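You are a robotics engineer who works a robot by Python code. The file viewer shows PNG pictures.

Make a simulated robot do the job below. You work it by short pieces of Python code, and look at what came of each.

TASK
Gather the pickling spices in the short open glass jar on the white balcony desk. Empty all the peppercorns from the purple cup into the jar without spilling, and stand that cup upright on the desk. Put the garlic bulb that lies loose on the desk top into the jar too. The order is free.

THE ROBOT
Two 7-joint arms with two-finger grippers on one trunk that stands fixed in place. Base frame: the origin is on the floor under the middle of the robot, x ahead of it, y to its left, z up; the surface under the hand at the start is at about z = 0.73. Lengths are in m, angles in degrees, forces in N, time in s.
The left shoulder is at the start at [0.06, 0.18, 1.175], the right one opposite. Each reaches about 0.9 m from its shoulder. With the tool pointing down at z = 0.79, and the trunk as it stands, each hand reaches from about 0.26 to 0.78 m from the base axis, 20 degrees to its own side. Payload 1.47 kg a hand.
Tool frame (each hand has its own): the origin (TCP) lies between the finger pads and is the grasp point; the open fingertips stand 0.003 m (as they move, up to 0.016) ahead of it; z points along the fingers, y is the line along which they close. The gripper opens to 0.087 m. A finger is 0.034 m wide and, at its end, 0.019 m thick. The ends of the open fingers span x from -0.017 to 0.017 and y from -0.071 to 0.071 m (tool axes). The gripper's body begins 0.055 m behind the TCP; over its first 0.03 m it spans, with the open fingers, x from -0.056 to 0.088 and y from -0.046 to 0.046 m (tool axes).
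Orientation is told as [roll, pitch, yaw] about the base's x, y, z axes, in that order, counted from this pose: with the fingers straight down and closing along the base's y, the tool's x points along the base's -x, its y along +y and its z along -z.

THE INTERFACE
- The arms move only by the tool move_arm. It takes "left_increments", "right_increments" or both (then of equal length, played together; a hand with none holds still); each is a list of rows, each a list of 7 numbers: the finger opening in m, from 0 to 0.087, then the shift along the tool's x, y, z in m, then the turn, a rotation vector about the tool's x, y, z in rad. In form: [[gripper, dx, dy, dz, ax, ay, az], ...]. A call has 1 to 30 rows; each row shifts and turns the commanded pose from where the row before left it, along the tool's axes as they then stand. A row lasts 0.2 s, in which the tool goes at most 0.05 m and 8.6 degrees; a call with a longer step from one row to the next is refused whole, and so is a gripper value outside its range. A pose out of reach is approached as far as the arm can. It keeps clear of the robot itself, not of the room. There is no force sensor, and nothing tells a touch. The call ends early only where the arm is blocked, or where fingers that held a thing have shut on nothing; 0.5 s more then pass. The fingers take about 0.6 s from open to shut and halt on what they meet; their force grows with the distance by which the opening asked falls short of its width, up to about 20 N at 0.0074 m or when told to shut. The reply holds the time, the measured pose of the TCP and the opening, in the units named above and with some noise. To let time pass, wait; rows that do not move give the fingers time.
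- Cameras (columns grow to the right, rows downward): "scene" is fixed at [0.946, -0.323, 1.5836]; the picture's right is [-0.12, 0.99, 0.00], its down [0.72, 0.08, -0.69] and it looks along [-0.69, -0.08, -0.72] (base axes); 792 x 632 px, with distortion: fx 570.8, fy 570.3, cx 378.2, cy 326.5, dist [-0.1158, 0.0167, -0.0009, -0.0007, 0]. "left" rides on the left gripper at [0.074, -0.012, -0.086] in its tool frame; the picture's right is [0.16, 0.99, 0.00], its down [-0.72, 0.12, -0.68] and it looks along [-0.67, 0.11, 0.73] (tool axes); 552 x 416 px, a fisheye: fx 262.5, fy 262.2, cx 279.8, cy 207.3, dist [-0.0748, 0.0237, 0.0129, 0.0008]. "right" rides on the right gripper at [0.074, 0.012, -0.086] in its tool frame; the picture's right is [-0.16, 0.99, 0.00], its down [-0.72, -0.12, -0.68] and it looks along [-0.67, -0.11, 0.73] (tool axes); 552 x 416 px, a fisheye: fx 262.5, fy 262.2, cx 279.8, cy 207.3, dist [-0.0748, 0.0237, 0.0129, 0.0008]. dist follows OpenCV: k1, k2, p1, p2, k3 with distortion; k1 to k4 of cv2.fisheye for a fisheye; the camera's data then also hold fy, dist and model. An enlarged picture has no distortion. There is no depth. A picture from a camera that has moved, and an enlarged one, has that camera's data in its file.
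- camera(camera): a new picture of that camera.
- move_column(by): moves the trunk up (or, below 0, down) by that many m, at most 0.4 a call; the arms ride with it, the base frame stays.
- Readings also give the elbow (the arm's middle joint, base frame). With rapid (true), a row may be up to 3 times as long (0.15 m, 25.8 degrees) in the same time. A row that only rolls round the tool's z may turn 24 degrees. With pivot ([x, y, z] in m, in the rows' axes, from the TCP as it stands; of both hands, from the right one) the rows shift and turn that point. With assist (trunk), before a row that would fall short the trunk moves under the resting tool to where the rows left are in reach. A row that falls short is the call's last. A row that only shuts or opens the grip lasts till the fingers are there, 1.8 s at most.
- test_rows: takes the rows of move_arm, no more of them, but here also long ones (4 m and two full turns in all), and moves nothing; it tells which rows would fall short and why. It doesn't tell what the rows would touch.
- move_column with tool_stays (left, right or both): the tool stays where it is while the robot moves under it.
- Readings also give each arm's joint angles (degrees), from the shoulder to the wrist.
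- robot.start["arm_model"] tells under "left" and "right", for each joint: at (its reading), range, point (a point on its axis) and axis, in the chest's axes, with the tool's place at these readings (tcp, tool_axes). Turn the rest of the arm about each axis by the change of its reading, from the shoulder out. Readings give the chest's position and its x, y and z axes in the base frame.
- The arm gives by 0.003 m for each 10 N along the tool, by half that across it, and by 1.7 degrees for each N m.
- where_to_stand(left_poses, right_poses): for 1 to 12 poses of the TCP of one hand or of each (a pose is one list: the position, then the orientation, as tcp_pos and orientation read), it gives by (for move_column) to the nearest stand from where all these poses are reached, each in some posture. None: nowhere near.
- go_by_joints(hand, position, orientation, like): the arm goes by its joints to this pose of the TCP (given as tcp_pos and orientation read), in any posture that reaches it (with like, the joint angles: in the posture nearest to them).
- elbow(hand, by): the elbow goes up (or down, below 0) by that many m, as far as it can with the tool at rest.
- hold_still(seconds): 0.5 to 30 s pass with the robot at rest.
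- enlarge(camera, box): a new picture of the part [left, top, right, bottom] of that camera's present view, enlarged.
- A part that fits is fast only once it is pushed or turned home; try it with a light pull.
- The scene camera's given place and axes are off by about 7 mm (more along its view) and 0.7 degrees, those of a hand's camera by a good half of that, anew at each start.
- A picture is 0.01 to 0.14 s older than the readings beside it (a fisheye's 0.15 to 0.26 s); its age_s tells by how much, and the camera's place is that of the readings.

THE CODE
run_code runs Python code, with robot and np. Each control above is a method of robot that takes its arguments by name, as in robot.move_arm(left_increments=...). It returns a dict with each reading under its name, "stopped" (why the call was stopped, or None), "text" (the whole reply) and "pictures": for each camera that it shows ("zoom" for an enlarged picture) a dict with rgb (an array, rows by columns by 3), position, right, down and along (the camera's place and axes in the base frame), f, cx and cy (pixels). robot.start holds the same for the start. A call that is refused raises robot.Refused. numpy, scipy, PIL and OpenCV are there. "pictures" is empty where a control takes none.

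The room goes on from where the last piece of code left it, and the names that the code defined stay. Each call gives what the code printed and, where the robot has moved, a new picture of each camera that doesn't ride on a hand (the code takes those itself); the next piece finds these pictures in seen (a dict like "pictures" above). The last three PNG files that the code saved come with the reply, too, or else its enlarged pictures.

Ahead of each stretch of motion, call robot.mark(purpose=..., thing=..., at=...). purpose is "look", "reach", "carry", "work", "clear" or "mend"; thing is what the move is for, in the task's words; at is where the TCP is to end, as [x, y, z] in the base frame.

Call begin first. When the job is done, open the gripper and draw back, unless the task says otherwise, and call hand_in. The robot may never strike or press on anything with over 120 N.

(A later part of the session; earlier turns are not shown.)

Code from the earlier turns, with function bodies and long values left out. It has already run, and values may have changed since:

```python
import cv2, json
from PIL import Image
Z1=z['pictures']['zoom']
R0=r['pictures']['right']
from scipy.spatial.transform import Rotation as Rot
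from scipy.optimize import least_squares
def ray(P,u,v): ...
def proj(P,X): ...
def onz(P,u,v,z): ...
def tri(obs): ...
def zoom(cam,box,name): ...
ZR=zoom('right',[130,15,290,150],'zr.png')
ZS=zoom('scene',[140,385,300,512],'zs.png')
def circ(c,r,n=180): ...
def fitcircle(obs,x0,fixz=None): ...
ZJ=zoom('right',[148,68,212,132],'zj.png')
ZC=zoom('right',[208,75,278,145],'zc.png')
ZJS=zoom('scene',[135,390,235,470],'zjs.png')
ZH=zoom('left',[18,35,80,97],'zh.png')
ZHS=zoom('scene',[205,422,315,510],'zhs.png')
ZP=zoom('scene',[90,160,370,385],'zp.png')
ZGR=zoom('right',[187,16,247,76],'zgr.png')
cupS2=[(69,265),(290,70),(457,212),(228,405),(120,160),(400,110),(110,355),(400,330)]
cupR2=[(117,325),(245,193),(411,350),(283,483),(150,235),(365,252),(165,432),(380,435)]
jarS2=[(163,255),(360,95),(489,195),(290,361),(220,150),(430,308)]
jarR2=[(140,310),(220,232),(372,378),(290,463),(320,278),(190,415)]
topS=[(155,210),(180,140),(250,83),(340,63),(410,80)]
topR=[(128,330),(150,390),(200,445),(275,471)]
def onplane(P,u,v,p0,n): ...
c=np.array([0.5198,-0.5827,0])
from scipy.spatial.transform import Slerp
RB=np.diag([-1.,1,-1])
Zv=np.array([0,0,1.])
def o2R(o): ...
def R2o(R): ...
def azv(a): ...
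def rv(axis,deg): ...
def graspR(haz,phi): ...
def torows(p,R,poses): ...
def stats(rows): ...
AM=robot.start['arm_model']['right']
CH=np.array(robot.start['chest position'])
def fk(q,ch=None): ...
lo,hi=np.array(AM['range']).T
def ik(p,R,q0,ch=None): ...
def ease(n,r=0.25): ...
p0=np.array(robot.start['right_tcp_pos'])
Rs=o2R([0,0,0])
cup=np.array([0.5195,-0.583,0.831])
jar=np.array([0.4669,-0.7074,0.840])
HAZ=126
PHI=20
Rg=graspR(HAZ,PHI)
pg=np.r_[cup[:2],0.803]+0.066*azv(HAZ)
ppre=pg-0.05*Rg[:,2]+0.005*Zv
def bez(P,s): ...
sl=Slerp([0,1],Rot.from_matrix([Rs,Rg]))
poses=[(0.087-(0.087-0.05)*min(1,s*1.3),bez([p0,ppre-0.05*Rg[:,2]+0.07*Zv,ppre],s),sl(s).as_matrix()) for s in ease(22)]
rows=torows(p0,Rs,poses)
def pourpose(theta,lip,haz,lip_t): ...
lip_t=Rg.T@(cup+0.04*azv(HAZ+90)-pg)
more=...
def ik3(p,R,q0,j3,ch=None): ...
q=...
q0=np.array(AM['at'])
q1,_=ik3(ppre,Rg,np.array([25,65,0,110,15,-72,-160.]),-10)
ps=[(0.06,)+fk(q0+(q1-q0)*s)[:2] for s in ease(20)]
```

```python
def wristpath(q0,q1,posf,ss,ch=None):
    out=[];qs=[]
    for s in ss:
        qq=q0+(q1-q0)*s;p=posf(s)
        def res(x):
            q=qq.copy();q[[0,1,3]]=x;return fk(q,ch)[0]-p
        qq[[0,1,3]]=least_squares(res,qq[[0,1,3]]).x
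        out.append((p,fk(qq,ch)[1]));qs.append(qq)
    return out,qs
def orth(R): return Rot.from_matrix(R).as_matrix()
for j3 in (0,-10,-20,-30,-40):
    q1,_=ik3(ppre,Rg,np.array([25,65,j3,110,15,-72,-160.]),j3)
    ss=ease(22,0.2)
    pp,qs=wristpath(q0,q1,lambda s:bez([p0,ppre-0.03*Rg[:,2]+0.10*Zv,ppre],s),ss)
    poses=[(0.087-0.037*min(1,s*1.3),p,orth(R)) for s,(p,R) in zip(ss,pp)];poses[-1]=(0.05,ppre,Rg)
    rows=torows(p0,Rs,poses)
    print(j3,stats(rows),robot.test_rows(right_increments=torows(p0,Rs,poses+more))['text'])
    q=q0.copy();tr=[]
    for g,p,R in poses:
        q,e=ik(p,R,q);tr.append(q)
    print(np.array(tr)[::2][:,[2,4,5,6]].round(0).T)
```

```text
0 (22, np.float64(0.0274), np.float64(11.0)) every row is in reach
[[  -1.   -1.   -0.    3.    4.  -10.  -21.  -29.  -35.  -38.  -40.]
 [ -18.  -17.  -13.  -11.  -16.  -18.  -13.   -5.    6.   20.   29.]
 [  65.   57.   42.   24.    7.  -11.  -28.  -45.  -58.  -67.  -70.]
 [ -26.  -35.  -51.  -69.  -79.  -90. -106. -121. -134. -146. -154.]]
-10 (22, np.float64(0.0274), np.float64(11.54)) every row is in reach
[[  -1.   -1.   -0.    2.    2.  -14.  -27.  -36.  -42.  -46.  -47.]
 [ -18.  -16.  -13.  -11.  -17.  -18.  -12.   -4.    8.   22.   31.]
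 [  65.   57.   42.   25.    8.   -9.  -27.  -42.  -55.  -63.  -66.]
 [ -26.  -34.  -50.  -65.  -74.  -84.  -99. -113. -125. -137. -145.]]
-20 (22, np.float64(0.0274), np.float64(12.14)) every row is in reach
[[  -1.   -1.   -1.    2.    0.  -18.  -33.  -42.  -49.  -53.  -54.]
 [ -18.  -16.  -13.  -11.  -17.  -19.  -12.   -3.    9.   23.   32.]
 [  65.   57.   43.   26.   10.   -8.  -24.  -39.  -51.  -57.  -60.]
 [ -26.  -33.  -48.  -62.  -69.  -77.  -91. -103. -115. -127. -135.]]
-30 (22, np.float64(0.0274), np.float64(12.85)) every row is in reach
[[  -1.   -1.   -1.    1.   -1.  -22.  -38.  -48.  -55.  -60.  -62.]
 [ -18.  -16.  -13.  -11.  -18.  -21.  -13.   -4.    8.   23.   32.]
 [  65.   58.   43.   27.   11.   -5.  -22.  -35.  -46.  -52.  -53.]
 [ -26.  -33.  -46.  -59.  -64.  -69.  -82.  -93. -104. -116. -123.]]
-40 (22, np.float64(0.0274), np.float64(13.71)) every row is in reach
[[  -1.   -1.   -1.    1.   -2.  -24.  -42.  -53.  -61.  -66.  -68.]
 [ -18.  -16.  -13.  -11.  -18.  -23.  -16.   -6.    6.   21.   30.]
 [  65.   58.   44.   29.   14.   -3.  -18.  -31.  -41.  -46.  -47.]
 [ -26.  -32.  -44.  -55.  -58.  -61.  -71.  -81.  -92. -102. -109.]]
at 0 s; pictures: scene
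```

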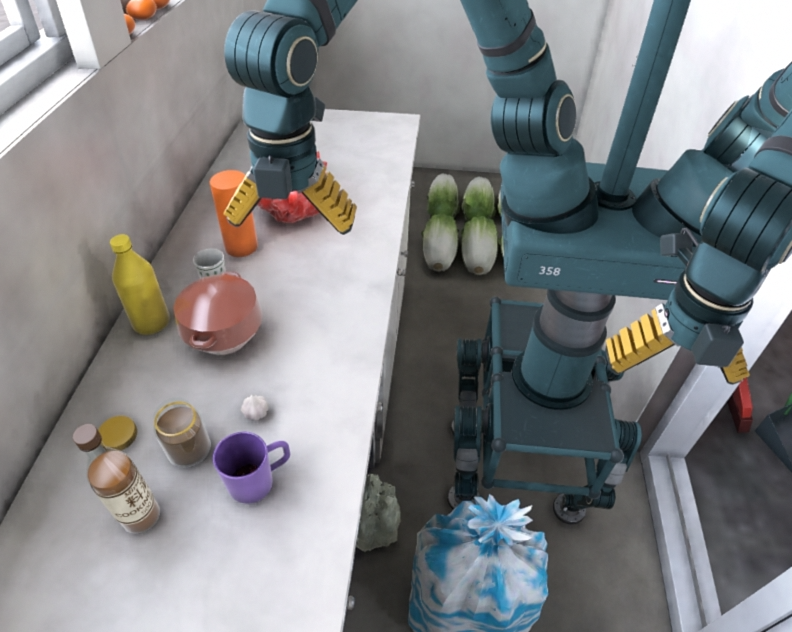

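```python
def resample(dense,dmax=0.035,amax=7.8,r=0.2,nmin=3):
    # dense: list of (g,p,R) including the start pose
    m=[0]
    for (g,p,R),(g2,p2,R2) in zip(dense,dense[1:]):
        m.append(m[-1]+max(np.linalg.norm(p2-p)/dmax,np.degrees(Rot.from_matrix(R.T@R2).magnitude())/amax,1e-6))
    m=np.array(m);n=max(nmin,int(np.ceil(m[-1]/(1-r))))
    S=Slerp(m,Rot.from_matrix([d[2] for d in dense]));G=[d[0] for d in dense];Pp=np.array([d[1] for d in dense])
    return [(float(np.interp(t,m,G)),np.array([np.interp(t,m,Pp[:,k]) for k in range(3)]),S(t).as_matrix()) for t in np.minimum(ease(n,r)*m[-1],m[-1])]
cur=[0.087,p0.copy(),Rs.copy()];last=None
def play(poses,**kw):
    global last
    rows=torows(cur[1],cur[2],poses);print(stats(rows))
    last=robot.move_arm(right_increments=rows,**kw)
    cur[:]=[poses[-1][0],poses[-1][1].copy(),poses[-1][2].copy()]
    pm=np.array(last['right_tcp_pos']);Rm=o2R(last['right_orientation'])
    print('stopped',last['stopped'],'t',last['time'],'pos',pm,'err',(pm-cur[1]).round(4),np.degrees(Rot.from_matrix(Rm@cur[2].T).as_rotvec()).round(2),'open',last['right_opening'],'q',last['right_joint angles'],'chest',last['chest position'])
    if last['stopped']: print(last['text'])
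    return last
def snap(name,cam='right'):
    r=robot.camera(camera=cam);P=r['pictures'][cam]
    im=Image.fromarray(P['rgb']);im.resize((im.width*2,im.height*2),Image.LANCZOS).save(name);return P
q1,_=ik3(ppre,Rg,np.array([25,65,0,110,15,-72,-160.]),-3)
ss=np.linspace(0,1,61)
pp,qs=wristpath(q0,q1,lambda s:bez([p0,ppre-0.03*Rg[:,2]+0.10*Zv,ppre],s),ss)
dense=[(0.087-0.037*min(1,s*1.3),p,orth(R)) for s,(p,R) in zip(ss,pp)];dense[0]=tuple(cur);dense[-1]=(0.05,ppre,Rg)
poses=resample(dense)
t=robot.test_rows(right_increments=torows(p0,Rs,poses+more[:3]))['text'];print(t,len(poses))
if 'every row' in t:
    robot.mark(purpose='reach',thing='purple cup',at=[float(v) for v in pg])
    play(poses)
    R1=snap('r1.png')
```

```text
every row is in reach 26
(26, np.float64(0.0259), np.float64(7.67))
stopped None t 5.5 pos [ 0.4545 -0.4913  0.8265] err [0.0014 0.0003 0.0014] [ 0.04 -0.22 -0.24] open 0.0519 q [-2.9, 84.0, -48.3, 115.8, 32.5, -64.8, -144.4] chest [0.0312, 0.0005, 1.1733]
at 6 s; pictures: scene, r1.png
```

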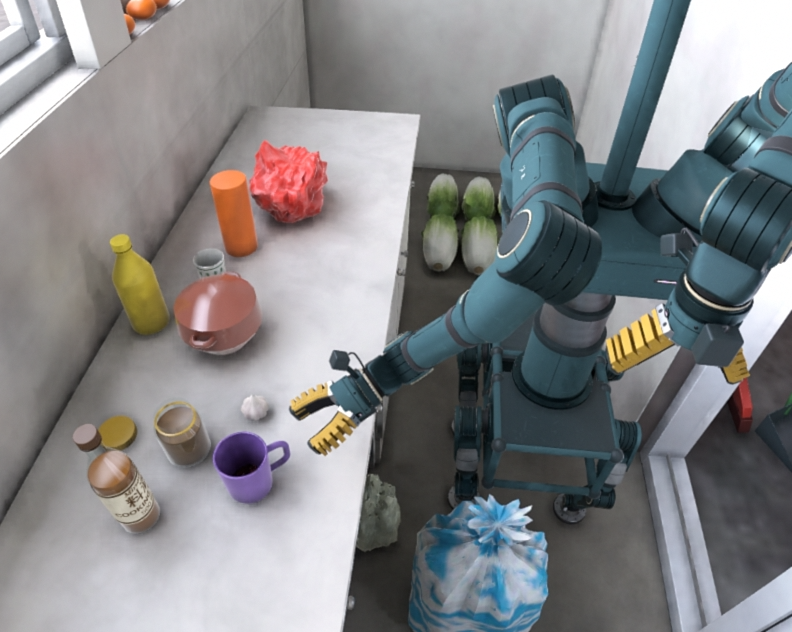

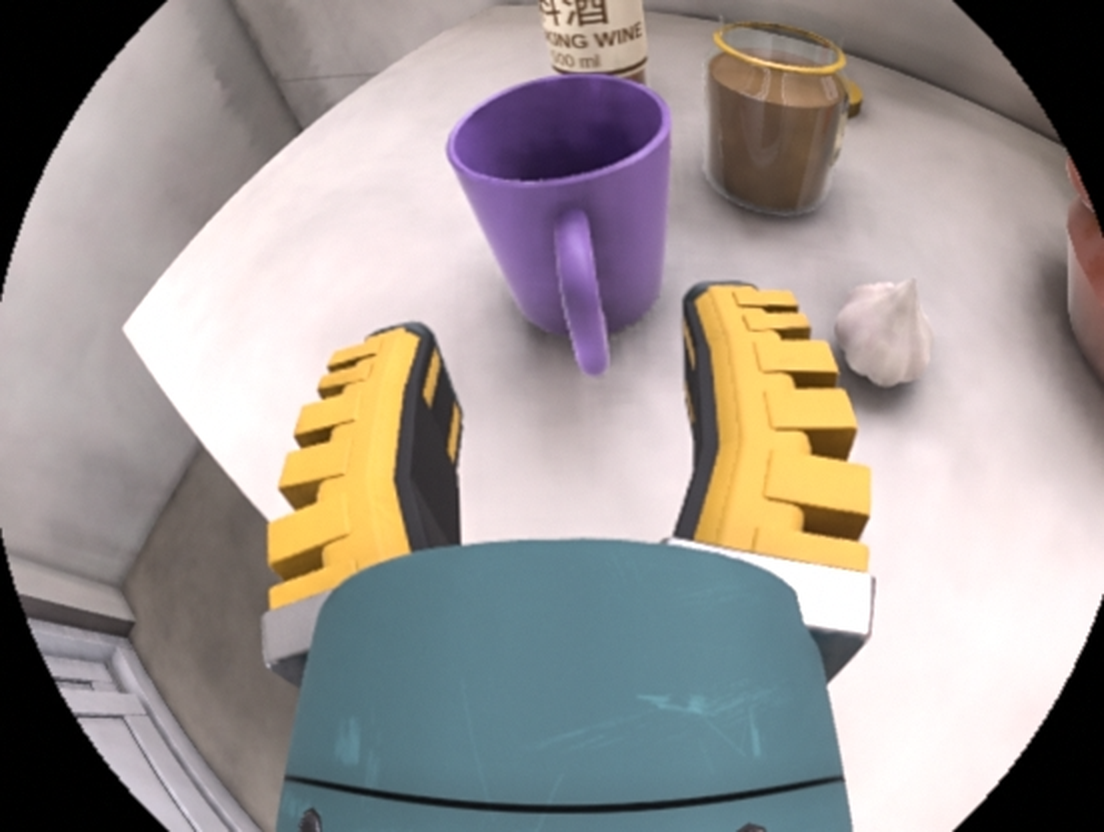

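```python
def zoom2(cam,box,name):
    r=robot.enlarge(camera=cam,box=box);Z=r['pictures']['zoom'];Z['cam']=cam
    if 'right_tcp_pos' in r: Z['tcp']=np.array(r['right_tcp_pos']);Z['R']=o2R(r['right_orientation'])
    Image.fromarray(Z['rgb']).save(name);return Z
A_c=zoom2('right',[200,25,370,195],'a_c.png')
A_j=zoom2('right',[330,0,445,115],'a_j.png')
A_g=zoom2('right',[402,128,482,208],'a_g.png')
print([ (Z.get('tcp'),Z['position']) for Z in (A_c,A_j,A_g)],R1['position'])
for Z in (A_c,A_j,A_g,R1): print(Z['along'],Z['right'])
```

```text
[(None, array([ 0.4105, -0.4525,  0.9248])), (None, array([ 0.4105, -0.4525,  0.9248])), (None, array([ 0.4105, -0.4525,  0.9248]))] [ 0.4105 -0.4525  0.9248]
[ 0.3603 -0.3086 -0.8803] [-0.831  -0.535  -0.1526]
[ 0.3603 -0.3086 -0.8803] [-0.831  -0.535  -0.1526]
[ 0.3603 -0.3086 -0.8803] [-0.831  -0.535  -0.1526]
[ 0.3603 -0.3086 -0.8803] [-0.831  -0.535  -0.1526]
at 6 s; pictures: a_c.png, a_j.png, a_g.png
```

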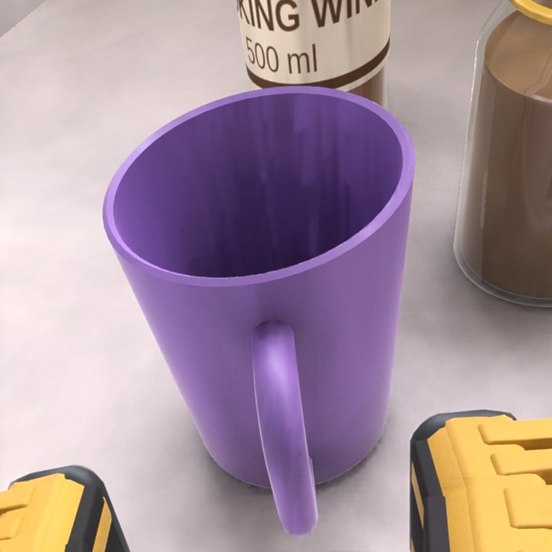

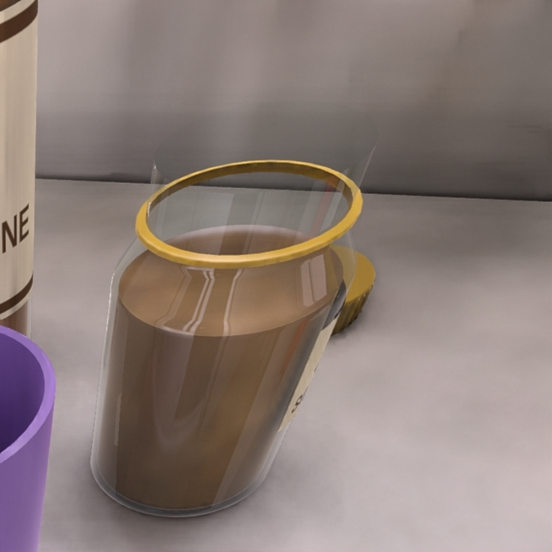

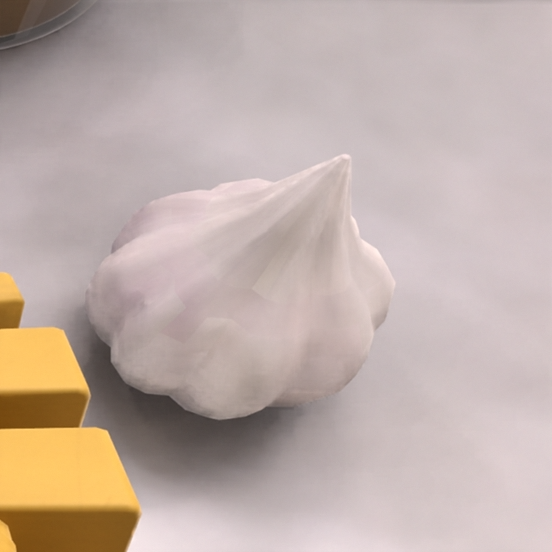

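```python
def corr(P,c):
    B=np.stack([P['right'],P['down'],P['along']],1);B2=B@Rot.from_rotvec(c[3:6]).as_matrix()
    Q=dict(P);Q['position']=P['position']+B@c[:3];Q['right'],Q['down'],Q['along']=B2.T;return Q
def cdist(P,c,r,pts,axis=None):
    C=circ(c,r,240)
    if axis is not None:
        Ra=Rot.align_vectors([axis],[Zv])[0].as_matrix();C=(C-c)@Ra.T+c
    U=proj(P,C);pts=np.array(pts,float)
    D=np.linalg.norm(pts[:,None]-U[None],axis=2);i=D.argmin(1)
    T=U[(i+1)%len(U)]-U[i-1];T/=np.linalg.norm(T,axis=1)[:,None];E=pts-U[i]
    return T[:,0]*E[:,1]-T[:,1]*E[:,0]
def ringpts(P,c,r=0.032,tol=0.006,n=60):
    hsv=cv2.cvtColor(P['rgb'],cv2.COLOR_RGB2HSV)
    m=(hsv[...,0]>=18)&(hsv[...,0]<=30)&(hsv[...,1]>120)
    v,u=np.nonzero(m);pts=np.c_[u,v].astype(float)[::5]
    U=proj(P,circ(c,r,n));D=np.linalg.norm(pts[:,None]-U[None],axis=2);i=D.argmin(1)
    s=P['f']/((c-P['position'])@P['along']);ok=D.min(1)<tol*s
    return np.array([pts[ok&(i==k)].mean(0) for k in range(n) if (ok&(i==k)).sum()>4])
cupA=[(104,213),(298,86),(415,165),(210,286),(150,138),(220,99),(380,108),(380,229),(300,272),(135,266)]
print(fitcircle([(ZC,cupR2),(A_c,cupA)],[0.52,-0.58,0.83,0.04]),fitcircle([(ZHS,cupS2),(A_c,cupA)],[0.52,-0.58,0.83,0.04]))
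jarA=[(135,222),(275,160),(362,201),(225,268),(170,181),(330,241)]
jf=fitcircle([(ZJ,jarR2),(A_j,jarA)],[0.47,-0.7,0.83,0.035]);print(jf)
print(tri([(A_g,346,156),(ZGR,272,333)]),tri([(A_g,346,156),(ZS,563,51)]))
cupbaseS=[(225,555),(260,573),(310,580),(370,566),(430,530),(470,482)];cupbaseA=[(215,461),(240,481),(262,487),(330,479),(360,460),(381,435)];cupbaseR=[(240,124),(287,114),(335,123)]
jarbaseS=[(300,575),(385,599),(460,585),(540,535),(590,468)];jarbaseA=[(97,480),(130,506),(180,517),(230,508),(262,485)];jarbaseR=[(322,136),(390,160),(440,213),(463,283)]
def unpack(x): return dict(cs=x[:6],cr=x[6:12],cup=x[12:15],rc=x[15],jar=x[16:19],rj=x[19],gt=x[20:23],zd=x[23],rcb=x[24],rjb=x[25])
CIRC=[('s',ZHS,'cup',cupS2),('r',ZC,'cup',cupR2),('r',A_c,'cup',cupA),('s',ZJS,'jar',jarS2),('r',ZJ,'jar',jarR2),('r',A_j,'jar',jarA),
      ('s',ZHS,'cupb',cupbaseS),('r',A_c,'cupb',cupbaseA),('r',ZC,'cupb',cupbaseR),('s',ZJS,'jarb',jarbaseS),('r',A_j,'jarb',jarbaseA),('r',ZJ,'jarb',jarbaseR)]
PTS=[('r',A_g,(346,156)),('r',ZGR,(272,333)),('s',ZS,(563,51))]
def bares(x):
    d=unpack(x);out=[d['cs'][:3]/0.006,d['cs'][3:]/0.009,d['cr'][:3]/0.003,d['cr'][3:]/0.006]
    for k,P,w,pts in CIRC:
        Q=corr(P,d['c'+k])
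        c,r={'cup':(d['cup'],d['rc']),'jar':(d['jar'],d['rj']),'cupb':(np.r_[d['cup'][:2],d['zd']],d['rcb']),'jarb':(np.r_[d['jar'][:2],d['zd']+0.002],d['rjb'])}[w]
        dep=(c-Q['position'])@Q['along'];dist=np.linalg.norm(c-Q['position'])
        out.append(cdist(Q,c,r,pts)/Q['f']*dep/(0.0004+0.0012*dist))
    for k,P,uv in PTS:
        Q=corr(P,d['c'+k]);c=d['gt'];dep=(c-Q['position'])@Q['along'];dist=np.linalg.norm(c-Q['position'])
        out.append((proj(Q,c)[0]-uv)/Q['f']*dep/(0.0004+0.0012*dist))
    return np.concatenate(out)
x0=np.r_[np.zeros(12),cup,0.041,0.467,-0.707,0.829,0.0335,0.378,-0.61,0.785,0.735,0.037,0.04]
S=least_squares(bares,x0,x_scale=0.005,diff_step=None);BA=unpack(S.x);sd=unpack(np.sqrt(np.diag(np.linalg.inv(S.jac.T@S.jac))))
for k in BA: print(k,np.round(BA[k],4),np.round(sd[k],4))
print(S.fun.round(1))
```

```text
(array([ 0.516 , -0.5859,  0.8281,  0.0415]), np.float64(0.0063)) (array([ 0.5162, -0.5871,  0.8274,  0.0417]), np.float64(0.0033))
(array([ 0.4646, -0.7074,  0.8282,  0.0341]), np.float64(0.0046))
(array([ 0.37851776, -0.60794652,  0.79560656]), [0.0009773303863790904, 0.0009773303863789995]) (array([ 0.37755946, -0.61106361,  0.79152833]), [0.0011307385606923667, 0.0011307385606924723])
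cs [-0.0022 -0.001  -0.0007 -0.0011  0.001  -0.0004] [0.0044 0.0046 0.0048 0.005  0.0049 0.0062]
cr [-0.0013 -0.0016 -0.0003 -0.0026 -0.0055  0.0012] [0.0014 0.0012 0.0028 0.0032 0.0034 0.0047]
cup [ 0.5184 -0.5868  0.8283] [0.0018 0.0013 0.0025]
rc 0.0415 0.0003
jar [ 0.4662 -0.7109  0.827 ] [0.0018 0.0018 0.0025]
rj 0.0338 0.0003
gt [ 0.3788 -0.6122  0.7916] [0.0017 0.0018 0.0028]
zd 0.7379 0.0029
rcb 0.0364 0.0006
rjb 0.0395 0.0006
[-0.4 -0.2 -0.1 -0.1  0.1 -0.  -0.4 -0.5 -0.1 -0.4 -0.9  0.2  0.1  0.2
  0.5  0.1 -1.2 -0.7 -0.6 -0.2  0.1  0.3  0.4  0.8 -0.1 -1.1  0.2 -0.2
 -0.5  0.9  0.   0.2 -0.5  0.7 -0.4  0.5 -0.1  0.3  0.2 -0.1 -0.5  0.2
  0.1  0.   0.   0.6 -0.5 -0.3 -0.5 -0.8  0.6  0.9 -1.1  1.6  1.4 -0.6
 -0.3 -0.   0.  -0.2 -0.1  0.2 -0.3  0.6  0.2  0.  -0.1  0.7 -0.3 -0.7
 -0.2 -0.   0.  -0.2 -0.6 -0.6 -1.2 -0.7  0.5  0.8  0.1  0.1  0.7  0.6
  0.3  0.1  0.2  0.1  0.3 -0.4 -0.3]
at 6 s; pictures: none, as the robot has not moved
```

```python
c=BA['cup'].copy();c[2]=0
Qs=corr(ZHS,BA['cs']);Qa=corr(A_c,BA['cr']);Qc=corr(ZC,BA['cr'])
for az in (122,124,126,128):
    h=azv(az);n=np.cross(Zv,h);print(az)
    for u,v in [(455,190),(530,157),(565,156),(584,175),(592,225),(580,258),(476,326)]:
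        X=onplane(Qs,u,v,c,n);print('  ',round((X-c)@h,4),round(X[2],4),proj(Qc,X).round(0),proj(Qa,X).round(0))
pm=np.array(last['right_tcp_pos']);Rm=o2R(last['right_orientation'])
Q1=corr(R1,BA['cr'])
im=cv2.resize(R1['rgb'],None,fx=2,fy=2,interpolation=cv2.INTER_CUBIC)
for sy in (-1,1):
    for x in (-0.017,0.017):
        U=proj(Q1,np.array([pm+Rm@[x,sy*0.026,z] for z in np.linspace(-0.02,0.012,9)]))*2+0.5
        for u in U: cv2.circle(im,tuple(int(a) for a in u),2,(0,255,0),-1)
Image.fromarray(im).save('o.png')
ZF=zoom2('scene',[240,360,380,472],'zf.png');Q=corr(ZF,BA['cs']);im=ZF['rgb'].copy()
for sy in (-1,1):
    for x in (-0.017,0.017):
        U=proj(Q,np.array([pm+Rm@[x,sy*0.026,z] for z in np.linspace(-0.02,0.012,9)]))
        for u in U: cv2.circle(im,tuple(int(a) for a in u),2,(0,255,0),-1)
Image.fromarray(im).save('zf.png')
```

```text
122
   0.0421 0.8164 [[371. 230.]] [[258. 326.]]
   0.06 0.8179 [[416. 188.]] [[256. 375.]]
   0.0676 0.8131 [[437. 163.]] [[259. 414.]]
   0.0709 0.8028 [[447. 142.]] [[265. 452.]]
   0.0703 0.7816 [[449. 120.]] [[276. 498.]]
   0.0659 0.7701 [[440. 119.]] [[281. 508.]]
   0.0389 0.759 [[378. 170.]] [[285. 458.]]
124
   0.0423 0.8141 [[368. 223.]] [[265. 333.]]
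   0.0603 0.8147 [[412. 177.]] [[267. 384.]]
   0.068 0.8094 [[433. 151.]] [[271. 424.]]
   0.0713 0.7989 [[443. 130.]] [[277. 462.]]
   0.0707 0.7777 [[445. 108.]] [[287. 506.]]
   0.0663 0.7663 [[436. 108.]] [[291. 515.]]
   0.039 0.7568 [[376. 164.]] [[290. 462.]]
126
   0.0425 0.8118 [[365. 216.]] [[272. 340.]]
   0.0606 0.8114 [[408. 167.]] [[277. 394.]]
   0.0685 0.8057 [[428. 138.]] [[283. 434.]]
   0.0719 0.795 [[438. 117.]] [[289. 472.]]
   0.0712 0.7737 [[440.  96.]] [[297. 514.]]
   0.0667 0.7625 [[432.  96.]] [[299. 522.]]
   0.0392 0.7545 [[373. 158.]] [[295. 466.]]
128
   0.0428 0.8095 [[362. 208.]] [[279. 347.]]
   0.0611 0.8081 [[404. 156.]] [[288. 403.]]
   0.0691 0.802 [[424. 126.]] [[294. 444.]]
   0.0725 0.791 [[434. 104.]] [[300. 481.]]
   0.0718 0.7696 [[436.  84.]] [[307. 522.]]
   0.0673 0.7586 [[428.  85.]] [[308. 529.]]
   0.0395 0.7522 [[371. 152.]] [[300. 470.]]
at 6 s; pictures: o.png, zf.png
```

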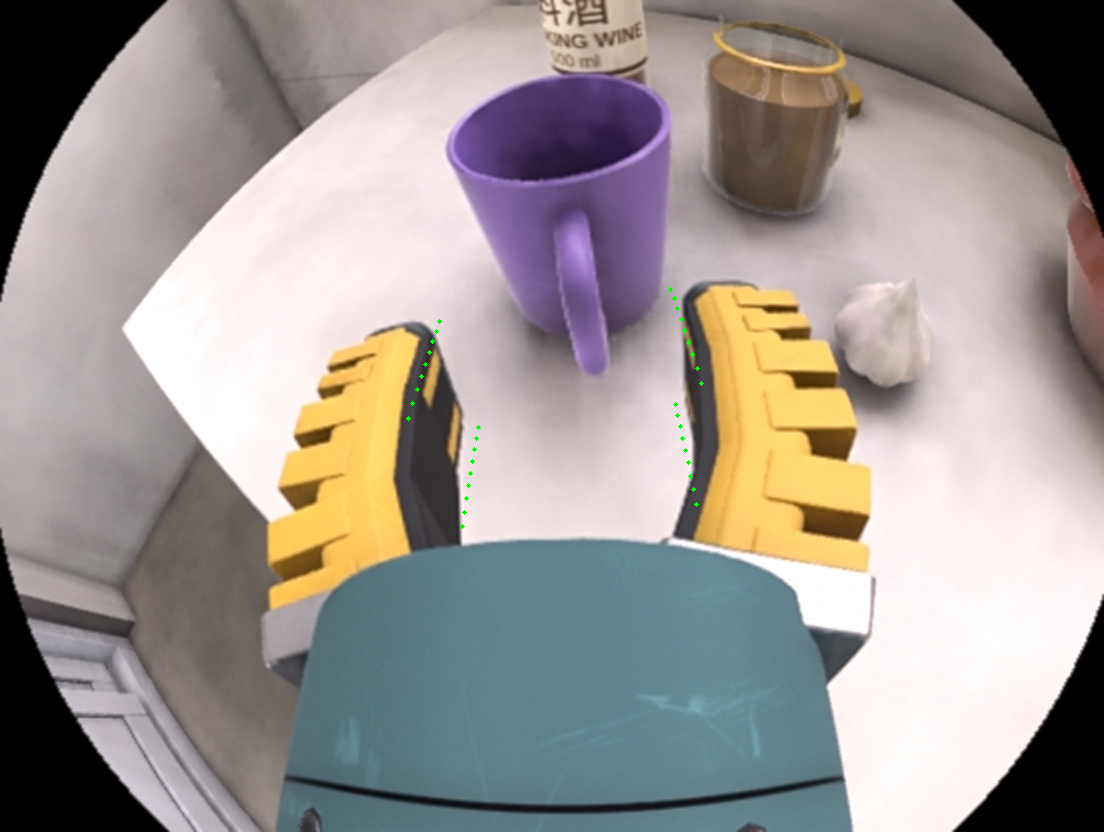

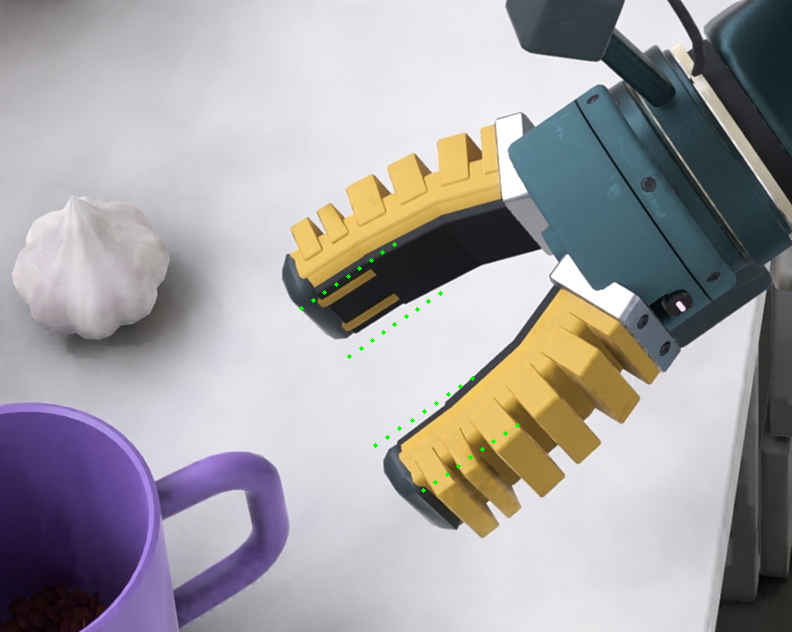

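```python
ZF=zoom2('scene',[275,368,375,460],'zf.png')
Qf=Q
for pts in ([(500,201),(440,214),(383,240),(308,288)],[(553,290),(518,343),(455,398),(398,446)]):
    print([ (Rm.T@(onplane(Qf,u,v,pm+0.016*Rm[:,0],Rm[:,0])-pm))[1:].round(4) for u,v in pts])
for pts in ([(410,550),(394,482),(402,410),(419,337)],[(694,541),(718,447),(714,370),(697,300)]):
    print([ (Rm.T@(onplane(Q1,u/2,v/2,pm+0.016*Rm[:,0],Rm[:,0])-pm))[1:].round(4) for u,v in pts])
Q0=corr(R0,BA['cr'])
for pts in ([(198,278),(145,190)],[(356,268),(420,156)]):
    print([ (Rs.T@(onplane(Q0,u,v,p0+0.016*Rs[:,0],Rs[:,0])-p0))[1:].round(4) for u,v in pts])
A_f=zoom2('right',[120,145,260,285],'a_f.png')
```

```text
[array([ 0.0181, -0.0518]), array([ 0.0263, -0.0353]), array([ 0.0302, -0.0176]), array([0.0313, 0.0077])]
[array([-0.0168, -0.0514]), array([-0.0245, -0.0355]), array([-0.0274, -0.013 ]), array([-0.0296,  0.007 ])]
[array([-0.0201, -0.0478]), array([-0.0257, -0.0343]), array([-0.0284, -0.0164]), array([-0.0305,  0.0083])]
[array([ 0.0196, -0.05  ]), array([ 0.0259, -0.034 ]), array([ 0.0292, -0.0159]), array([0.0311, 0.008 ])]
[array([-0.023 , -0.0493]), array([-0.0648,  0.0005])]
[array([ 0.0217, -0.0503]), array([ 0.0616, -0.0017])]
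at 6 s; pictures: zf.png, a_f.png
```

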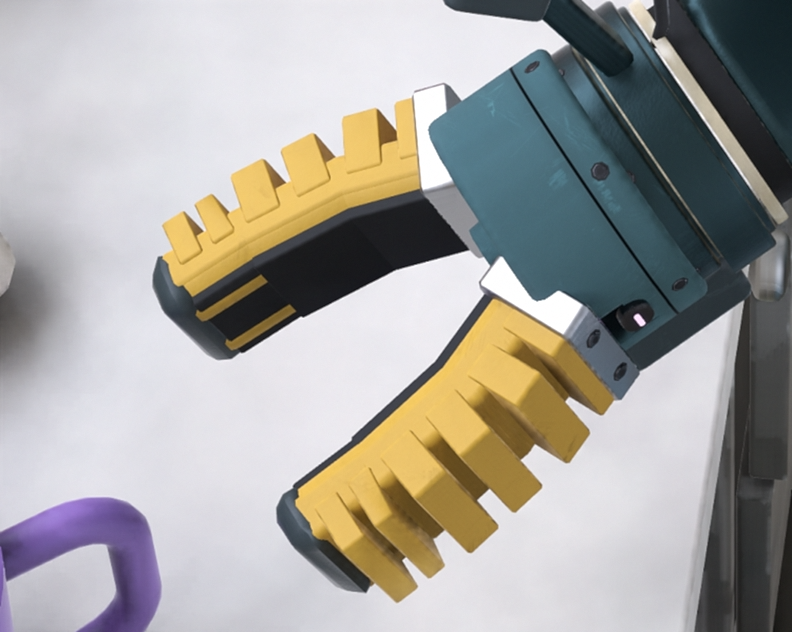

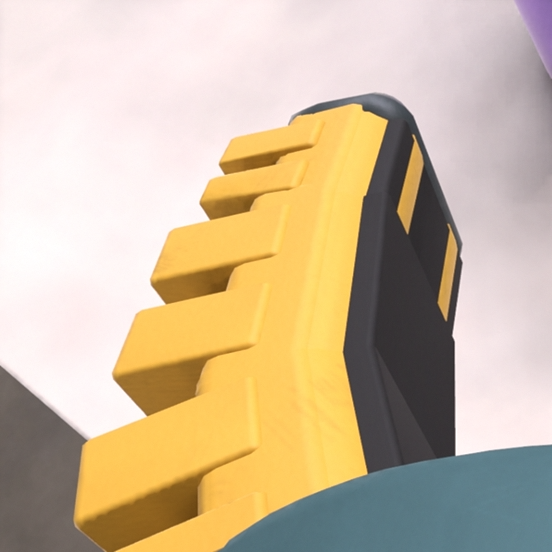

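```python
cup=BA['cup'].copy();jar=np.r_[BA['jar'][:2],0.839]
# jar top from the glass neck outline
Qj=corr(A_j,BA['cr']);Qjs=corr(ZJS,BA['cs']);Qjr=corr(ZJ,BA['cr'])
s=least_squares(lambda x:np.r_[cdist(Qjs,np.r_[jar[:2],x[0]],x[1],topS),cdist(Qjr,np.r_[jar[:2],x[0]],x[1],topR),cdist(Qj,np.r_[jar[:2],x[0]],x[1],[(153,158),(377,142)])],[0.839,0.032]);print('jar top',s.x,s.fun.round(1))
im=A_j['rgb'].astype(float);im=np.clip((im-80)*3.5,0,255).astype(np.uint8)
for u in proj(Qj,circ(np.r_[jar[:2],s.x[0]],s.x[1],24)): cv2.circle(im,tuple(int(a) for a in u),1,(0,255,0),-1)
Image.fromarray(im).save('o.png')
PHI=35;Rg=graspR(HAZ,PHI);pg=np.r_[cup[:2],0.805]+0.0707*azv(HAZ)
rim_t=Rg.T@(cup-pg);up_t=Rg.T@Zv;h_t=Rg.T@azv(HAZ)
def pourpose(theta,lip,paz,psi,rr=0.040):
    # cup frame: handle azimuth = paz+180+psi when upright, then tilt toward paz
    h=azv(paz+180+psi);A=np.stack([h,np.cross(Zv,h),Zv],1);B=np.stack([h_t,np.cross(up_t,h_t),up_t],1)
    T=rv(np.cross(Zv,azv(paz)),theta);R=T@A@B.T
    return lip-T@azv(paz)*rr-R@rim_t,R
qn=np.array(last['right_joint angles'])
for paz,psi in [(36,-30),(25,-25),(36,-40)]:
    print(paz,psi)
    lip=jar+0.006*Zv-0.012*azv(paz)
    pa,Ra=pourpose(70,lip+0.02*Zv-0.01*azv(paz),paz,psi)
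    sl=Slerp([0,1],Rot.from_matrix([Rg,Ra]));print('turn',np.degrees(Rot.from_matrix(Rg.T@Ra).magnitude()))
    seq=[(0.026,pg,Rg),(0,pg+0.08*Zv,Rg)]+[(0,bez([pg+0.08*Zv,pg+0.17*Zv,pa],s),sl(s).as_matrix()) for s in np.linspace(0.1,1,10)]+[(0,)+pourpose(th,lip,paz,psi) for th in (85,100,115,130,140)]
    q=qn.copy()
    for g,p,R in seq:
        q,e=ik(p,R,q);print(p.round(3),q.round(0),round(e,3),fk(q)[2][5].round(3),'gy',R[2,1].round(2))
    print(robot.test_rows(right_increments=torows(cur[1],cur[2],seq))['text'])
```

```text
jar top [0.84254993 0.0307256 ] [ 3.5  5.   3.9 -0.4 -3.3  1.7 -5.2 -5.1 -4.2  3.  -2.4]
36 -30
turn 89.62670919665108
[ 0.477 -0.53   0.805] [   4.   76.  -49.  109.   16.  -47. -145.] 0.001 [ 0.384 -0.402  0.915] gy 0.0
[ 0.477 -0.53   0.885] [  -2.   65.  -53.  117.   11.  -44. -146.] 0.0 [ 0.384 -0.402  0.995] gy 0.0
[ 0.476 -0.532  0.902] [  -4.   62.  -56.  118.    4.  -39. -150.] 0.0 [ 0.387 -0.411  1.022] gy 0.11
[ 0.473 -0.538  0.916] [  -5.   59.  -58.  118.   -4.  -33. -154.] 0.0 [ 0.389 -0.423  1.046] gy 0.21
[ 0.468 -0.547  0.929] [  -5.   56.  -59.  117.  -12.  -28. -158.] 0.0 [ 0.391 -0.439  1.067] gy 0.29
[ 0.462 -0.561  0.939] [  -3.   53.  -59.  115.  -20.  -22. -162.] 0.001 [ 0.393 -0.457  1.085] gy 0.37
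[ 0.453 -0.579  0.947] [  -0.   49.  -58.  112.  -29.  -16. -166.] 0.001 [ 0.394 -0.479  1.1  ] gy 0.43
[ 0.443 -0.601  0.952] [   5.   45.  -54.  109.  -37.   -9. -170.] 0.001 [ 0.394 -0.504  1.111] gy 0.47
[ 0.43  -0.627  0.956] [  12.   42.  -48.  105.  -49.   -2. -172.] 0.002 [ 0.393 -0.531  1.118] gy 0.5
[ 0.416 -0.657  0.957] [  26.   37.  -32.  100.  -65.    9. -172.] 0.006 [ 0.391 -0.561  1.122] gy 0.51
[ 0.4   -0.691  0.956] [  52.   35.    1.   96.  -86.   26. -172.] 0.084 [ 0.384 -0.587  1.117] gy 0.5
[ 0.382 -0.728  0.952] [  44.   37.  -15.   94.  -90.   19. -172.] 0.256 [ 0.366 -0.608  1.102] gy 0.47
[ 0.41  -0.708  0.944] [  35.   43.  -18.   91.  -90.   35. -172.] 0.232 [ 0.426 -0.569  1.076] gy 0.5
[ 0.431 -0.692  0.949] [  28.   49.  -22.   89.  -90.   48. -172.] 0.286 [ 0.469 -0.532  1.05 ] gy 0.49
[ 0.453 -0.677  0.947] [  22.   57.  -26.   85.  -90.   60. -172.] 0.385 [ 0.501 -0.499  1.01 ] gy 0.45
[ 0.474 -0.662  0.937] [  19.   66.  -30.   80.  -90.   70. -172.] 0.53 [ 0.518 -0.472  0.961] gy 0.38
[ 0.486 -0.653  0.928] [  17.   72.  -34.   78.  -90.   75. -172.] 0.651 [ 0.521 -0.459  0.925] gy 0.32
every row is in reach
25 -25
turn 86.24903727730086
[ 0.477 -0.53   0.805] [   4.   76.  -49.  109.   16.  -47. -145.] 0.001 [ 0.384 -0.402  0.915] gy 0.0
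[ 0.477 -0.53   0.885] [  -2.   65.  -53.  117.   11.  -44. -146.] 0.0 [ 0.384 -0.402  0.995] gy 0.0
[ 0.476 -0.531  0.902] [  -4.   61.  -55.  117.    3.  -38. -150.] 0.0 [ 0.388 -0.412  1.024] gy 0.1
[ 0.473 -0.537  0.917] [  -4.   58.  -57.  117.   -4.  -31. -153.] 0.0 [ 0.392 -0.425  1.05 ] gy 0.18
[ 0.468 -0.546  0.929] [  -3.   54.  -57.  116.  -12.  -24. -157.] 0.001 [ 0.395 -0.441  1.073] gy 0.26
[ 0.462 -0.56   0.939] [  -1.   49.  -56.  113.  -21.  -17. -161.] 0.001 [ 0.399 -0.461  1.092] gy 0.33
[ 0.453 -0.577  0.947] [   3.   45.  -53.  110.  -29.   -9. -165.] 0.001 [ 0.403 -0.483  1.108] gy 0.38
[ 0.443 -0.597  0.953] [   9.   41.  -46.  107.  -35.    0. -172.] 0.001 [ 0.405 -0.508  1.12 ] gy 0.41
[ 0.43  -0.622  0.957] [  20.   37.  -34.  102.  -48.   10. -172.] 0.003 [ 0.407 -0.535  1.127] gy 0.43
[ 0.416 -0.65   0.959] [  42.   34.   -7.   97.  -66.   26. -172.] 0.011 [ 0.407 -0.565  1.131] gy 0.44
[ 0.4   -0.682  0.958] [  70.   39.   30.   94.  -88.   46. -172.] 0.141 [ 0.402 -0.585  1.124] gy 0.43
[ 0.382 -0.717  0.955] [  62.   37.   14.   93.  -90.   39. -172.] 0.374 [ 0.387 -0.598  1.107] gy 0.4
[ 0.414 -0.703  0.947] [  51.   44.    8.   88.  -90.   54. -172.] 0.415 [ 0.451 -0.565  1.079] gy 0.42
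[ 0.438 -0.691  0.952] [  42.   49.    1.   83.  -90.   66. -172.] 0.536 [ 0.496 -0.534  1.053] gy 0.42
[ 0.464 -0.679  0.949] [  34.   56.   -6.   78.  -90.   76. -172.] 0.704 [ 0.529 -0.505  1.015] gy 0.38
[ 0.487 -0.668  0.94 ] [  29.   64.  -13.   73.  -90.   83. -172.] 0.916 [ 0.547 -0.48   0.969] gy 0.32
[ 0.501 -0.662  0.93 ] [  26.   69.  -18.   71.  -90.   87. -172.] 1.077 [ 0.55  -0.467  0.936] gy 0.27
right hand would fall short: row 17 (row 17: the arm is stretched; short by 0.007 m and 3.0 degrees; the last pose is in reach with the trunk moved by -0.05 m; with assist the robot looks for a place from which the rows are in reach)
36 -40
turn 84.1268128654139
[ 0.477 -0.53   0.805] [   4.   76.  -49.  109.   16.  -47. -145.] 0.001 [ 0.384 -0.402  0.915] gy 0.0
[ 0.477 -0.53   0.885] [  -2.   65.  -53.  117.   11.  -44. -146.] 0.0 [ 0.384 -0.402  0.995] gy 0.0
[ 0.476 -0.531  0.902] [  -4.   63.  -56.  118.    6.  -39. -150.] 0.0 [ 0.388 -0.408  1.02 ] gy 0.11
[ 0.473 -0.537  0.916] [  -6.   61.  -59.  118.   -0.  -33. -154.] 0.0 [ 0.391 -0.417  1.042] gy 0.22
[ 0.468 -0.547  0.928] [  -6.   59.  -61.  117.   -6.  -29. -158.] 0.0 [ 0.393 -0.43   1.061] gy 0.31
[ 0.461 -0.56   0.938] [  -6.   57.  -62.  116.  -13.  -24. -162.] 0.0 [ 0.394 -0.445  1.077] gy 0.4
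[ 0.452 -0.577  0.945] [  -5.   55.  -63.  114.  -20.  -20. -166.] 0.0 [ 0.394 -0.463  1.089] gy 0.47
[ 0.441 -0.598  0.95 ] [  -2.   53.  -63.  111.  -26.  -15. -170.] 0.0 [ 0.392 -0.485  1.098] gy 0.53
[ 0.428 -0.622  0.952] [   1.   52.  -62.  108.  -34.  -11. -172.] 0.001 [ 0.389 -0.509  1.103] gy 0.57
[ 0.414 -0.651  0.953] [   6.   51.  -61.  105.  -45.   -8. -172.] 0.001 [ 0.385 -0.536  1.105] gy 0.6
[ 0.397 -0.683  0.95 ] [  12.   50.  -57.  101.  -56.   -4. -172.] 0.001 [ 0.378 -0.567  1.102] gy 0.61
[ 0.378 -0.719  0.946] [  20.   48.  -50.   95.  -69.    1. -172.] 0.004 [ 0.369 -0.6    1.096] gy 0.6
[ 0.404 -0.7    0.937] [  12.   57.  -55.   93.  -69.   14. -169.] 0.001 [ 0.425 -0.559  1.067] gy 0.64
[ 0.425 -0.685  0.942] [  10.   62.  -53.   89.  -70.   30. -172.] 0.002 [ 0.47  -0.527  1.041] gy 0.63
[ 0.445 -0.67   0.94 ] [  18.   61.  -34.   83.  -85.   57. -172.] 0.029 [ 0.505 -0.498  1.002] gy 0.58
[ 0.464 -0.656  0.932] [  18.   68.  -33.   79.  -90.   70. -172.] 0.177 [ 0.519 -0.472  0.95 ] gy 0.49
[ 0.476 -0.648  0.923] [  16.   75.  -37.   77.  -90.   75. -172.] 0.305 [ 0.519 -0.459  0.914] gy 0.41
right hand would fall short: row 17 (row 17: joint 2, 5 at its end (1 is at the shoulder); short by 0.004 m and 2.0 degrees; another posture of the arm reaches the last pose; with assist the robot looks for a place from which the rows are in reach)
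at 6 s; pictures: scene, o.png
```

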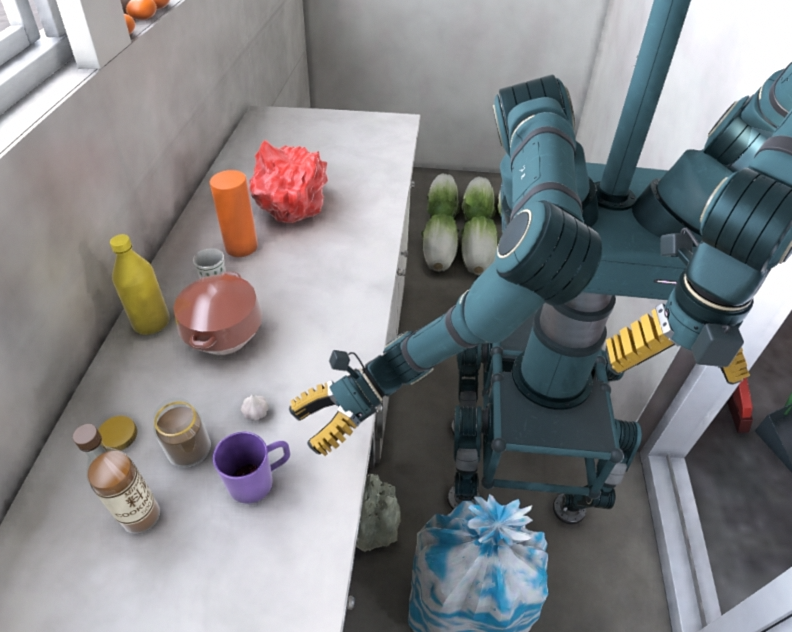

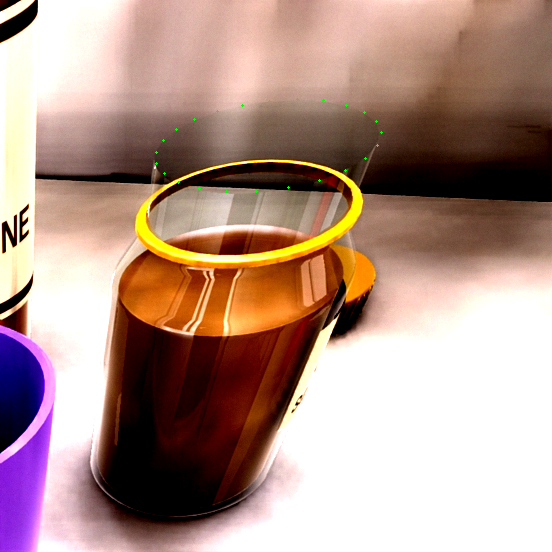

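```python
jar[2]=0.842
CAMP=np.array([0.074,0.012,-0.086])
Bc=Rm.T@np.stack([R1['right'],R1['down'],R1['along']],1);CAMP=Rm.T@(R1['position']-pm)
def virtcam(p,R):
    P=dict(R1);P['position']=p+R@CAMP;P['right'],P['down'],P['along']=(R@Bc).T;return corr(P,BA['cr'])
PHI=32;Rg=graspR(HAZ,PHI);pg=np.r_[cup[:2],0.8045]+0.0715*azv(HAZ)
rim_t=Rg.T@(cup-pg);up_t=Rg.T@Zv;h_t=Rg.T@azv(HAZ)
for paz,psi in [(216,30),(222,38)]:
    print(paz,psi)
    lip=jar+0.005*Zv-0.012*azv(paz)
    pa,Ra=pourpose(70,lip+0.02*Zv-0.01*azv(paz),paz,psi)
    sl=Slerp([0,1],Rot.from_matrix([Rg,Ra]));print('turn',np.degrees(Rot.from_matrix(Rg.T@Ra).magnitude()))
    seq=[(0.026,pg,Rg),(0,pg+0.06*Zv,Rg)]+[(0,bez([pg+0.06*Zv,pg+0.15*Zv,pa],s),sl(s).as_matrix()) for s in np.linspace(0.1,1,10)]+[(0,)+pourpose(th,lip,paz,psi) for th in (85,100,115,130,140)]
    q=qn.copy()
    for g,p,R in seq:
        q,e=ik(p,R,q);V=virtcam(p,R)
        print(p.round(3),q.round(0),round(e,3),fk(q)[2][5].round(3),'gy',R[2,1].round(2),'cam',V['position'].round(3),proj(V,[lip,BA['jar']+0.034*azv(paz+90),BA['jar']-0.034*azv(paz+90)]).round(0).tolist())
    print(robot.test_rows(right_increments=torows(cur[1],cur[2],seq))['text'])
```

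```text
216 30
turn 89.62670919665106
[ 0.476 -0.529  0.804] [   3.   78.  -49.  109.   19.  -50. -145.] 0.001 [ 0.38  -0.397  0.906] gy 0.0 cam [ 0.447 -0.508  0.914] [[407.0, -33.0], [399.0, -27.0], [437.0, 15.0]]
[ 0.476 -0.529  0.864] [  -1.   70.  -52.  115.   15.  -48. -145.] 0.0 [ 0.38  -0.397  0.966] gy 0.0 cam [ 0.447 -0.508  0.974] [[394.0, 29.0], [389.0, 25.0], [416.0, 72.0]]
[ 0.477 -0.53   0.882] [  -1.   64.  -50.  116.   13.  -43. -142.] 0.0 [ 0.387 -0.402  0.994] gy -0.11 cam [ 0.443 -0.519  0.991] [[379.0, 20.0], [375.0, 14.0], [406.0, 60.0]]
[ 0.478 -0.533  0.897] [   1.   57.  -48.  116.   11.  -37. -139.] 0.0 [ 0.393 -0.411  1.019] gy -0.21 cam [ 0.439 -0.532  1.005] [[364.0, 12.0], [361.0, 3.0], [397.0, 48.0]]
[ 0.479 -0.539  0.91 ] [   3.   52.  -46.  116.   10.  -31. -135.] 0.0 [ 0.399 -0.424  1.042] gy -0.29 cam [ 0.435 -0.546  1.016] [[351.0, 5.0], [346.0, -6.0], [388.0, 38.0]]
[ 0.482 -0.546  0.922] [   7.   47.  -42.  114.    9.  -25. -132.] 0.0 [ 0.405 -0.44   1.063] gy -0.37 cam [ 0.431 -0.561  1.024] [[339.0, -0.0], [333.0, -13.0], [380.0, 28.0]]
[ 0.485 -0.556  0.932] [  11.   43.  -38.  112.    8.  -19. -128.] 0.0 [ 0.409 -0.459  1.081] gy -0.43 cam [ 0.427 -0.577  1.029] [[327.0, -4.0], [319.0, -19.0], [373.0, 19.0]]
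[ 0.488 -0.567  0.94 ] [  17.   39.  -32.  108.    7.  -12. -125.] 0.001 [ 0.413 -0.482  1.095] gy -0.47 cam [ 0.423 -0.594  1.031] [[318.0, -7.0], [306.0, -23.0], [368.0, 11.0]]
[ 0.493 -0.581  0.946] [  24.   37.  -25.  105.    8.   -6. -122.] 0.001 [ 0.417 -0.507  1.107] gy -0.5 cam [ 0.421 -0.612  1.03 ] [[310.0, -8.0], [295.0, -26.0], [364.0, 4.0]]
[ 0.497 -0.597  0.951] [  32.   36.  -17.  100.   10.    0. -120.] 0.001 [ 0.419 -0.535  1.116] gy -0.51 cam [ 0.418 -0.631  1.027] [[305.0, -8.0], [285.0, -27.0], [362.0, -2.0]]
[ 0.503 -0.615  0.954] [  39.   36.  -10.   95.   13.    6. -119.] 0.001 [ 0.421 -0.565  1.121] gy -0.5 cam [ 0.417 -0.65   1.022] [[304.0, -7.0], [278.0, -27.0], [363.0, -8.0]]
[ 0.509 -0.635  0.955] [  45.   38.   -5.   88.   17.   13. -118.] 0.001 [ 0.423 -0.597  1.122] gy -0.47 cam [ 0.417 -0.669  1.014] [[308.0, -6.0], [275.0, -27.0], [369.0, -14.0]]
[ 0.481 -0.656  0.946] [  73.   41.   24.   88.   25.   15. -135.] 0.003 [ 0.361 -0.642  1.096] gy -0.5 cam [ 0.379 -0.697  0.979] [[295.0, 12.0], [258.0, -17.0], [361.0, -5.0]]
[ 0.46  -0.672  0.951] [  89.   48.   40.   85.   32.   24. -146.] 0.001 [ 0.311 -0.679  1.073] gy -0.49 cam [ 0.354 -0.715  0.956] [[295.0, 12.0], [254.0, -22.0], [360.0, -10.0]]
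[ 0.438 -0.688  0.949] [  97.   57.   48.   79.   36.   35. -151.] 0.001 [ 0.267 -0.711  1.034] gy -0.45 cam [ 0.334 -0.73   0.925] [[295.0, 12.0], [249.0, -24.0], [359.0, -13.0]]
[ 0.417 -0.703  0.94 ] [ 100.   66.   52.   71.   39.   48. -152.] 0.001 [ 0.232 -0.736  0.983] gy -0.38 cam [ 0.321 -0.739  0.888] [[295.0, 12.0], [244.0, -24.0], [357.0, -14.0]]
[ 0.404 -0.712  0.931] [ 100.   72.   53.   64.   40.   57. -151.] 0.001 [ 0.216 -0.748  0.943] gy -0.32 cam [ 0.317 -0.742  0.862] [[295.0, 12.0], [240.0, -22.0], [355.0, -13.0]]
every row is in reach
222 38
turn 82.1180304787306
[ 0.476 -0.529  0.804] [   3.   78.  -49.  109.   19.  -50. -145.] 0.001 [ 0.38  -0.397  0.906] gy 0.0 cam [ 0.447 -0.508  0.914] [[408.0, -33.0], [395.0, -27.0], [441.0, 16.0]]
[ 0.476 -0.529  0.864] [  -1.   70.  -52.  115.   15.  -48. -145.] 0.0 [ 0.38  -0.397  0.966] gy 0.0 cam [ 0.447 -0.508  0.974] [[394.0, 30.0], [386.0, 25.0], [420.0, 72.0]]
[ 0.477 -0.53   0.882] [  -0.   64.  -50.  117.   11.  -44. -142.] 0.0 [ 0.384 -0.403  0.993] gy -0.11 cam [ 0.443 -0.52   0.991] [[383.0, 22.0], [376.0, 16.0], [413.0, 61.0]]
[ 0.477 -0.533  0.897] [   2.   57.  -48.  117.    8.  -39. -138.] 0.0 [ 0.387 -0.413  1.017] gy -0.21 cam [ 0.438 -0.532  1.004] [[373.0, 15.0], [366.0, 6.0], [407.0, 51.0]]
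[ 0.478 -0.538  0.91 ] [   5.   51.  -45.  117.    5.  -35. -134.] 0.0 [ 0.389 -0.426  1.039] gy -0.3 cam [ 0.433 -0.546  1.015] [[363.0, 8.0], [356.0, -2.0], [401.0, 41.0]]
[ 0.479 -0.545  0.921] [   8.   46.  -41.  116.    2.  -30. -130.] 0.0 [ 0.391 -0.442  1.058] gy -0.38 cam [ 0.428 -0.561  1.022] [[354.0, 2.0], [346.0, -11.0], [396.0, 31.0]]
[ 0.481 -0.553  0.931] [  14.   42.  -36.  114.   -1.  -24. -126.] 0.001 [ 0.392 -0.46   1.074] gy -0.45 cam [ 0.423 -0.578  1.027] [[345.0, -4.0], [335.0, -18.0], [391.0, 21.0]]
[ 0.483 -0.564  0.938] [  21.   38.  -29.  111.   -5.  -19. -121.] 0.001 [ 0.393 -0.481  1.087] gy -0.51 cam [ 0.418 -0.594  1.028] [[337.0, -7.0], [325.0, -23.0], [387.0, 13.0]]
[ 0.485 -0.577  0.944] [  30.   35.  -20.  108.   -8.  -14. -115.] 0.001 [ 0.392 -0.505  1.096] gy -0.55 cam [ 0.413 -0.612  1.026] [[330.0, -10.0], [315.0, -28.0], [383.0, 5.0]]
[ 0.488 -0.591  0.948] [  41.   34.   -8.  105.  -11.   -9. -111.] 0.002 [ 0.392 -0.53   1.103] gy -0.57 cam [ 0.409 -0.63   1.022] [[324.0, -10.0], [306.0, -30.0], [381.0, -1.0]]
[ 0.491 -0.608  0.949] [  53.   35.    5.  100.  -12.   -3. -109.] 0.002 [ 0.39  -0.557  1.106] gy -0.58 cam [ 0.406 -0.649  1.014] [[320.0, -8.0], [298.0, -30.0], [381.0, -5.0]]
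[ 0.494 -0.626  0.949] [  63.   37.   17.   95.  -10.    3. -109.] 0.001 [ 0.389 -0.586  1.105] gy -0.58 cam [ 0.403 -0.668  1.005] [[321.0, -3.0], [292.0, -28.0], [385.0, -7.0]]
[ 0.47  -0.649  0.941] [  90.   48.   47.   92.  -10.    9. -121.] 0.002 [ 0.335 -0.634  1.078] gy -0.61 cam [ 0.37  -0.698  0.97 ] [[303.0, 14.0], [273.0, -20.0], [373.0, 2.0]]
[ 0.451 -0.666  0.946] [ 102.   61.   63.   87.   -7.   19. -130.] 0.001 [ 0.292 -0.673  1.055] gy -0.61 cam [ 0.348 -0.718  0.946] [[303.0, 14.0], [269.0, -24.0], [372.0, -3.0]]
[ 0.431 -0.683  0.944] [ 107.   72.   72.   81.   -2.   31. -135.] 0.001 [ 0.255 -0.706  1.018] gy -0.56 cam [ 0.332 -0.732  0.916] [[303.0, 14.0], [263.0, -26.0], [370.0, -7.0]]
[ 0.413 -0.699  0.936] [ 108.   82.   78.   71.    2.   43. -138.] 0.001 [ 0.227 -0.732  0.969] gy -0.47 cam [ 0.322 -0.741  0.881] [[303.0, 14.0], [257.0, -27.0], [366.0, -7.0]]
[ 0.402 -0.709  0.927] [ 106.   88.   80.   64.    6.   52. -139.] 0.001 [ 0.213 -0.744  0.932] gy -0.4 cam [ 0.319 -0.744  0.856] [[303.0, 14.0], [253.0, -25.0], [364.0, -7.0]]
every row is in reach
at 6 s; pictures: scene
```

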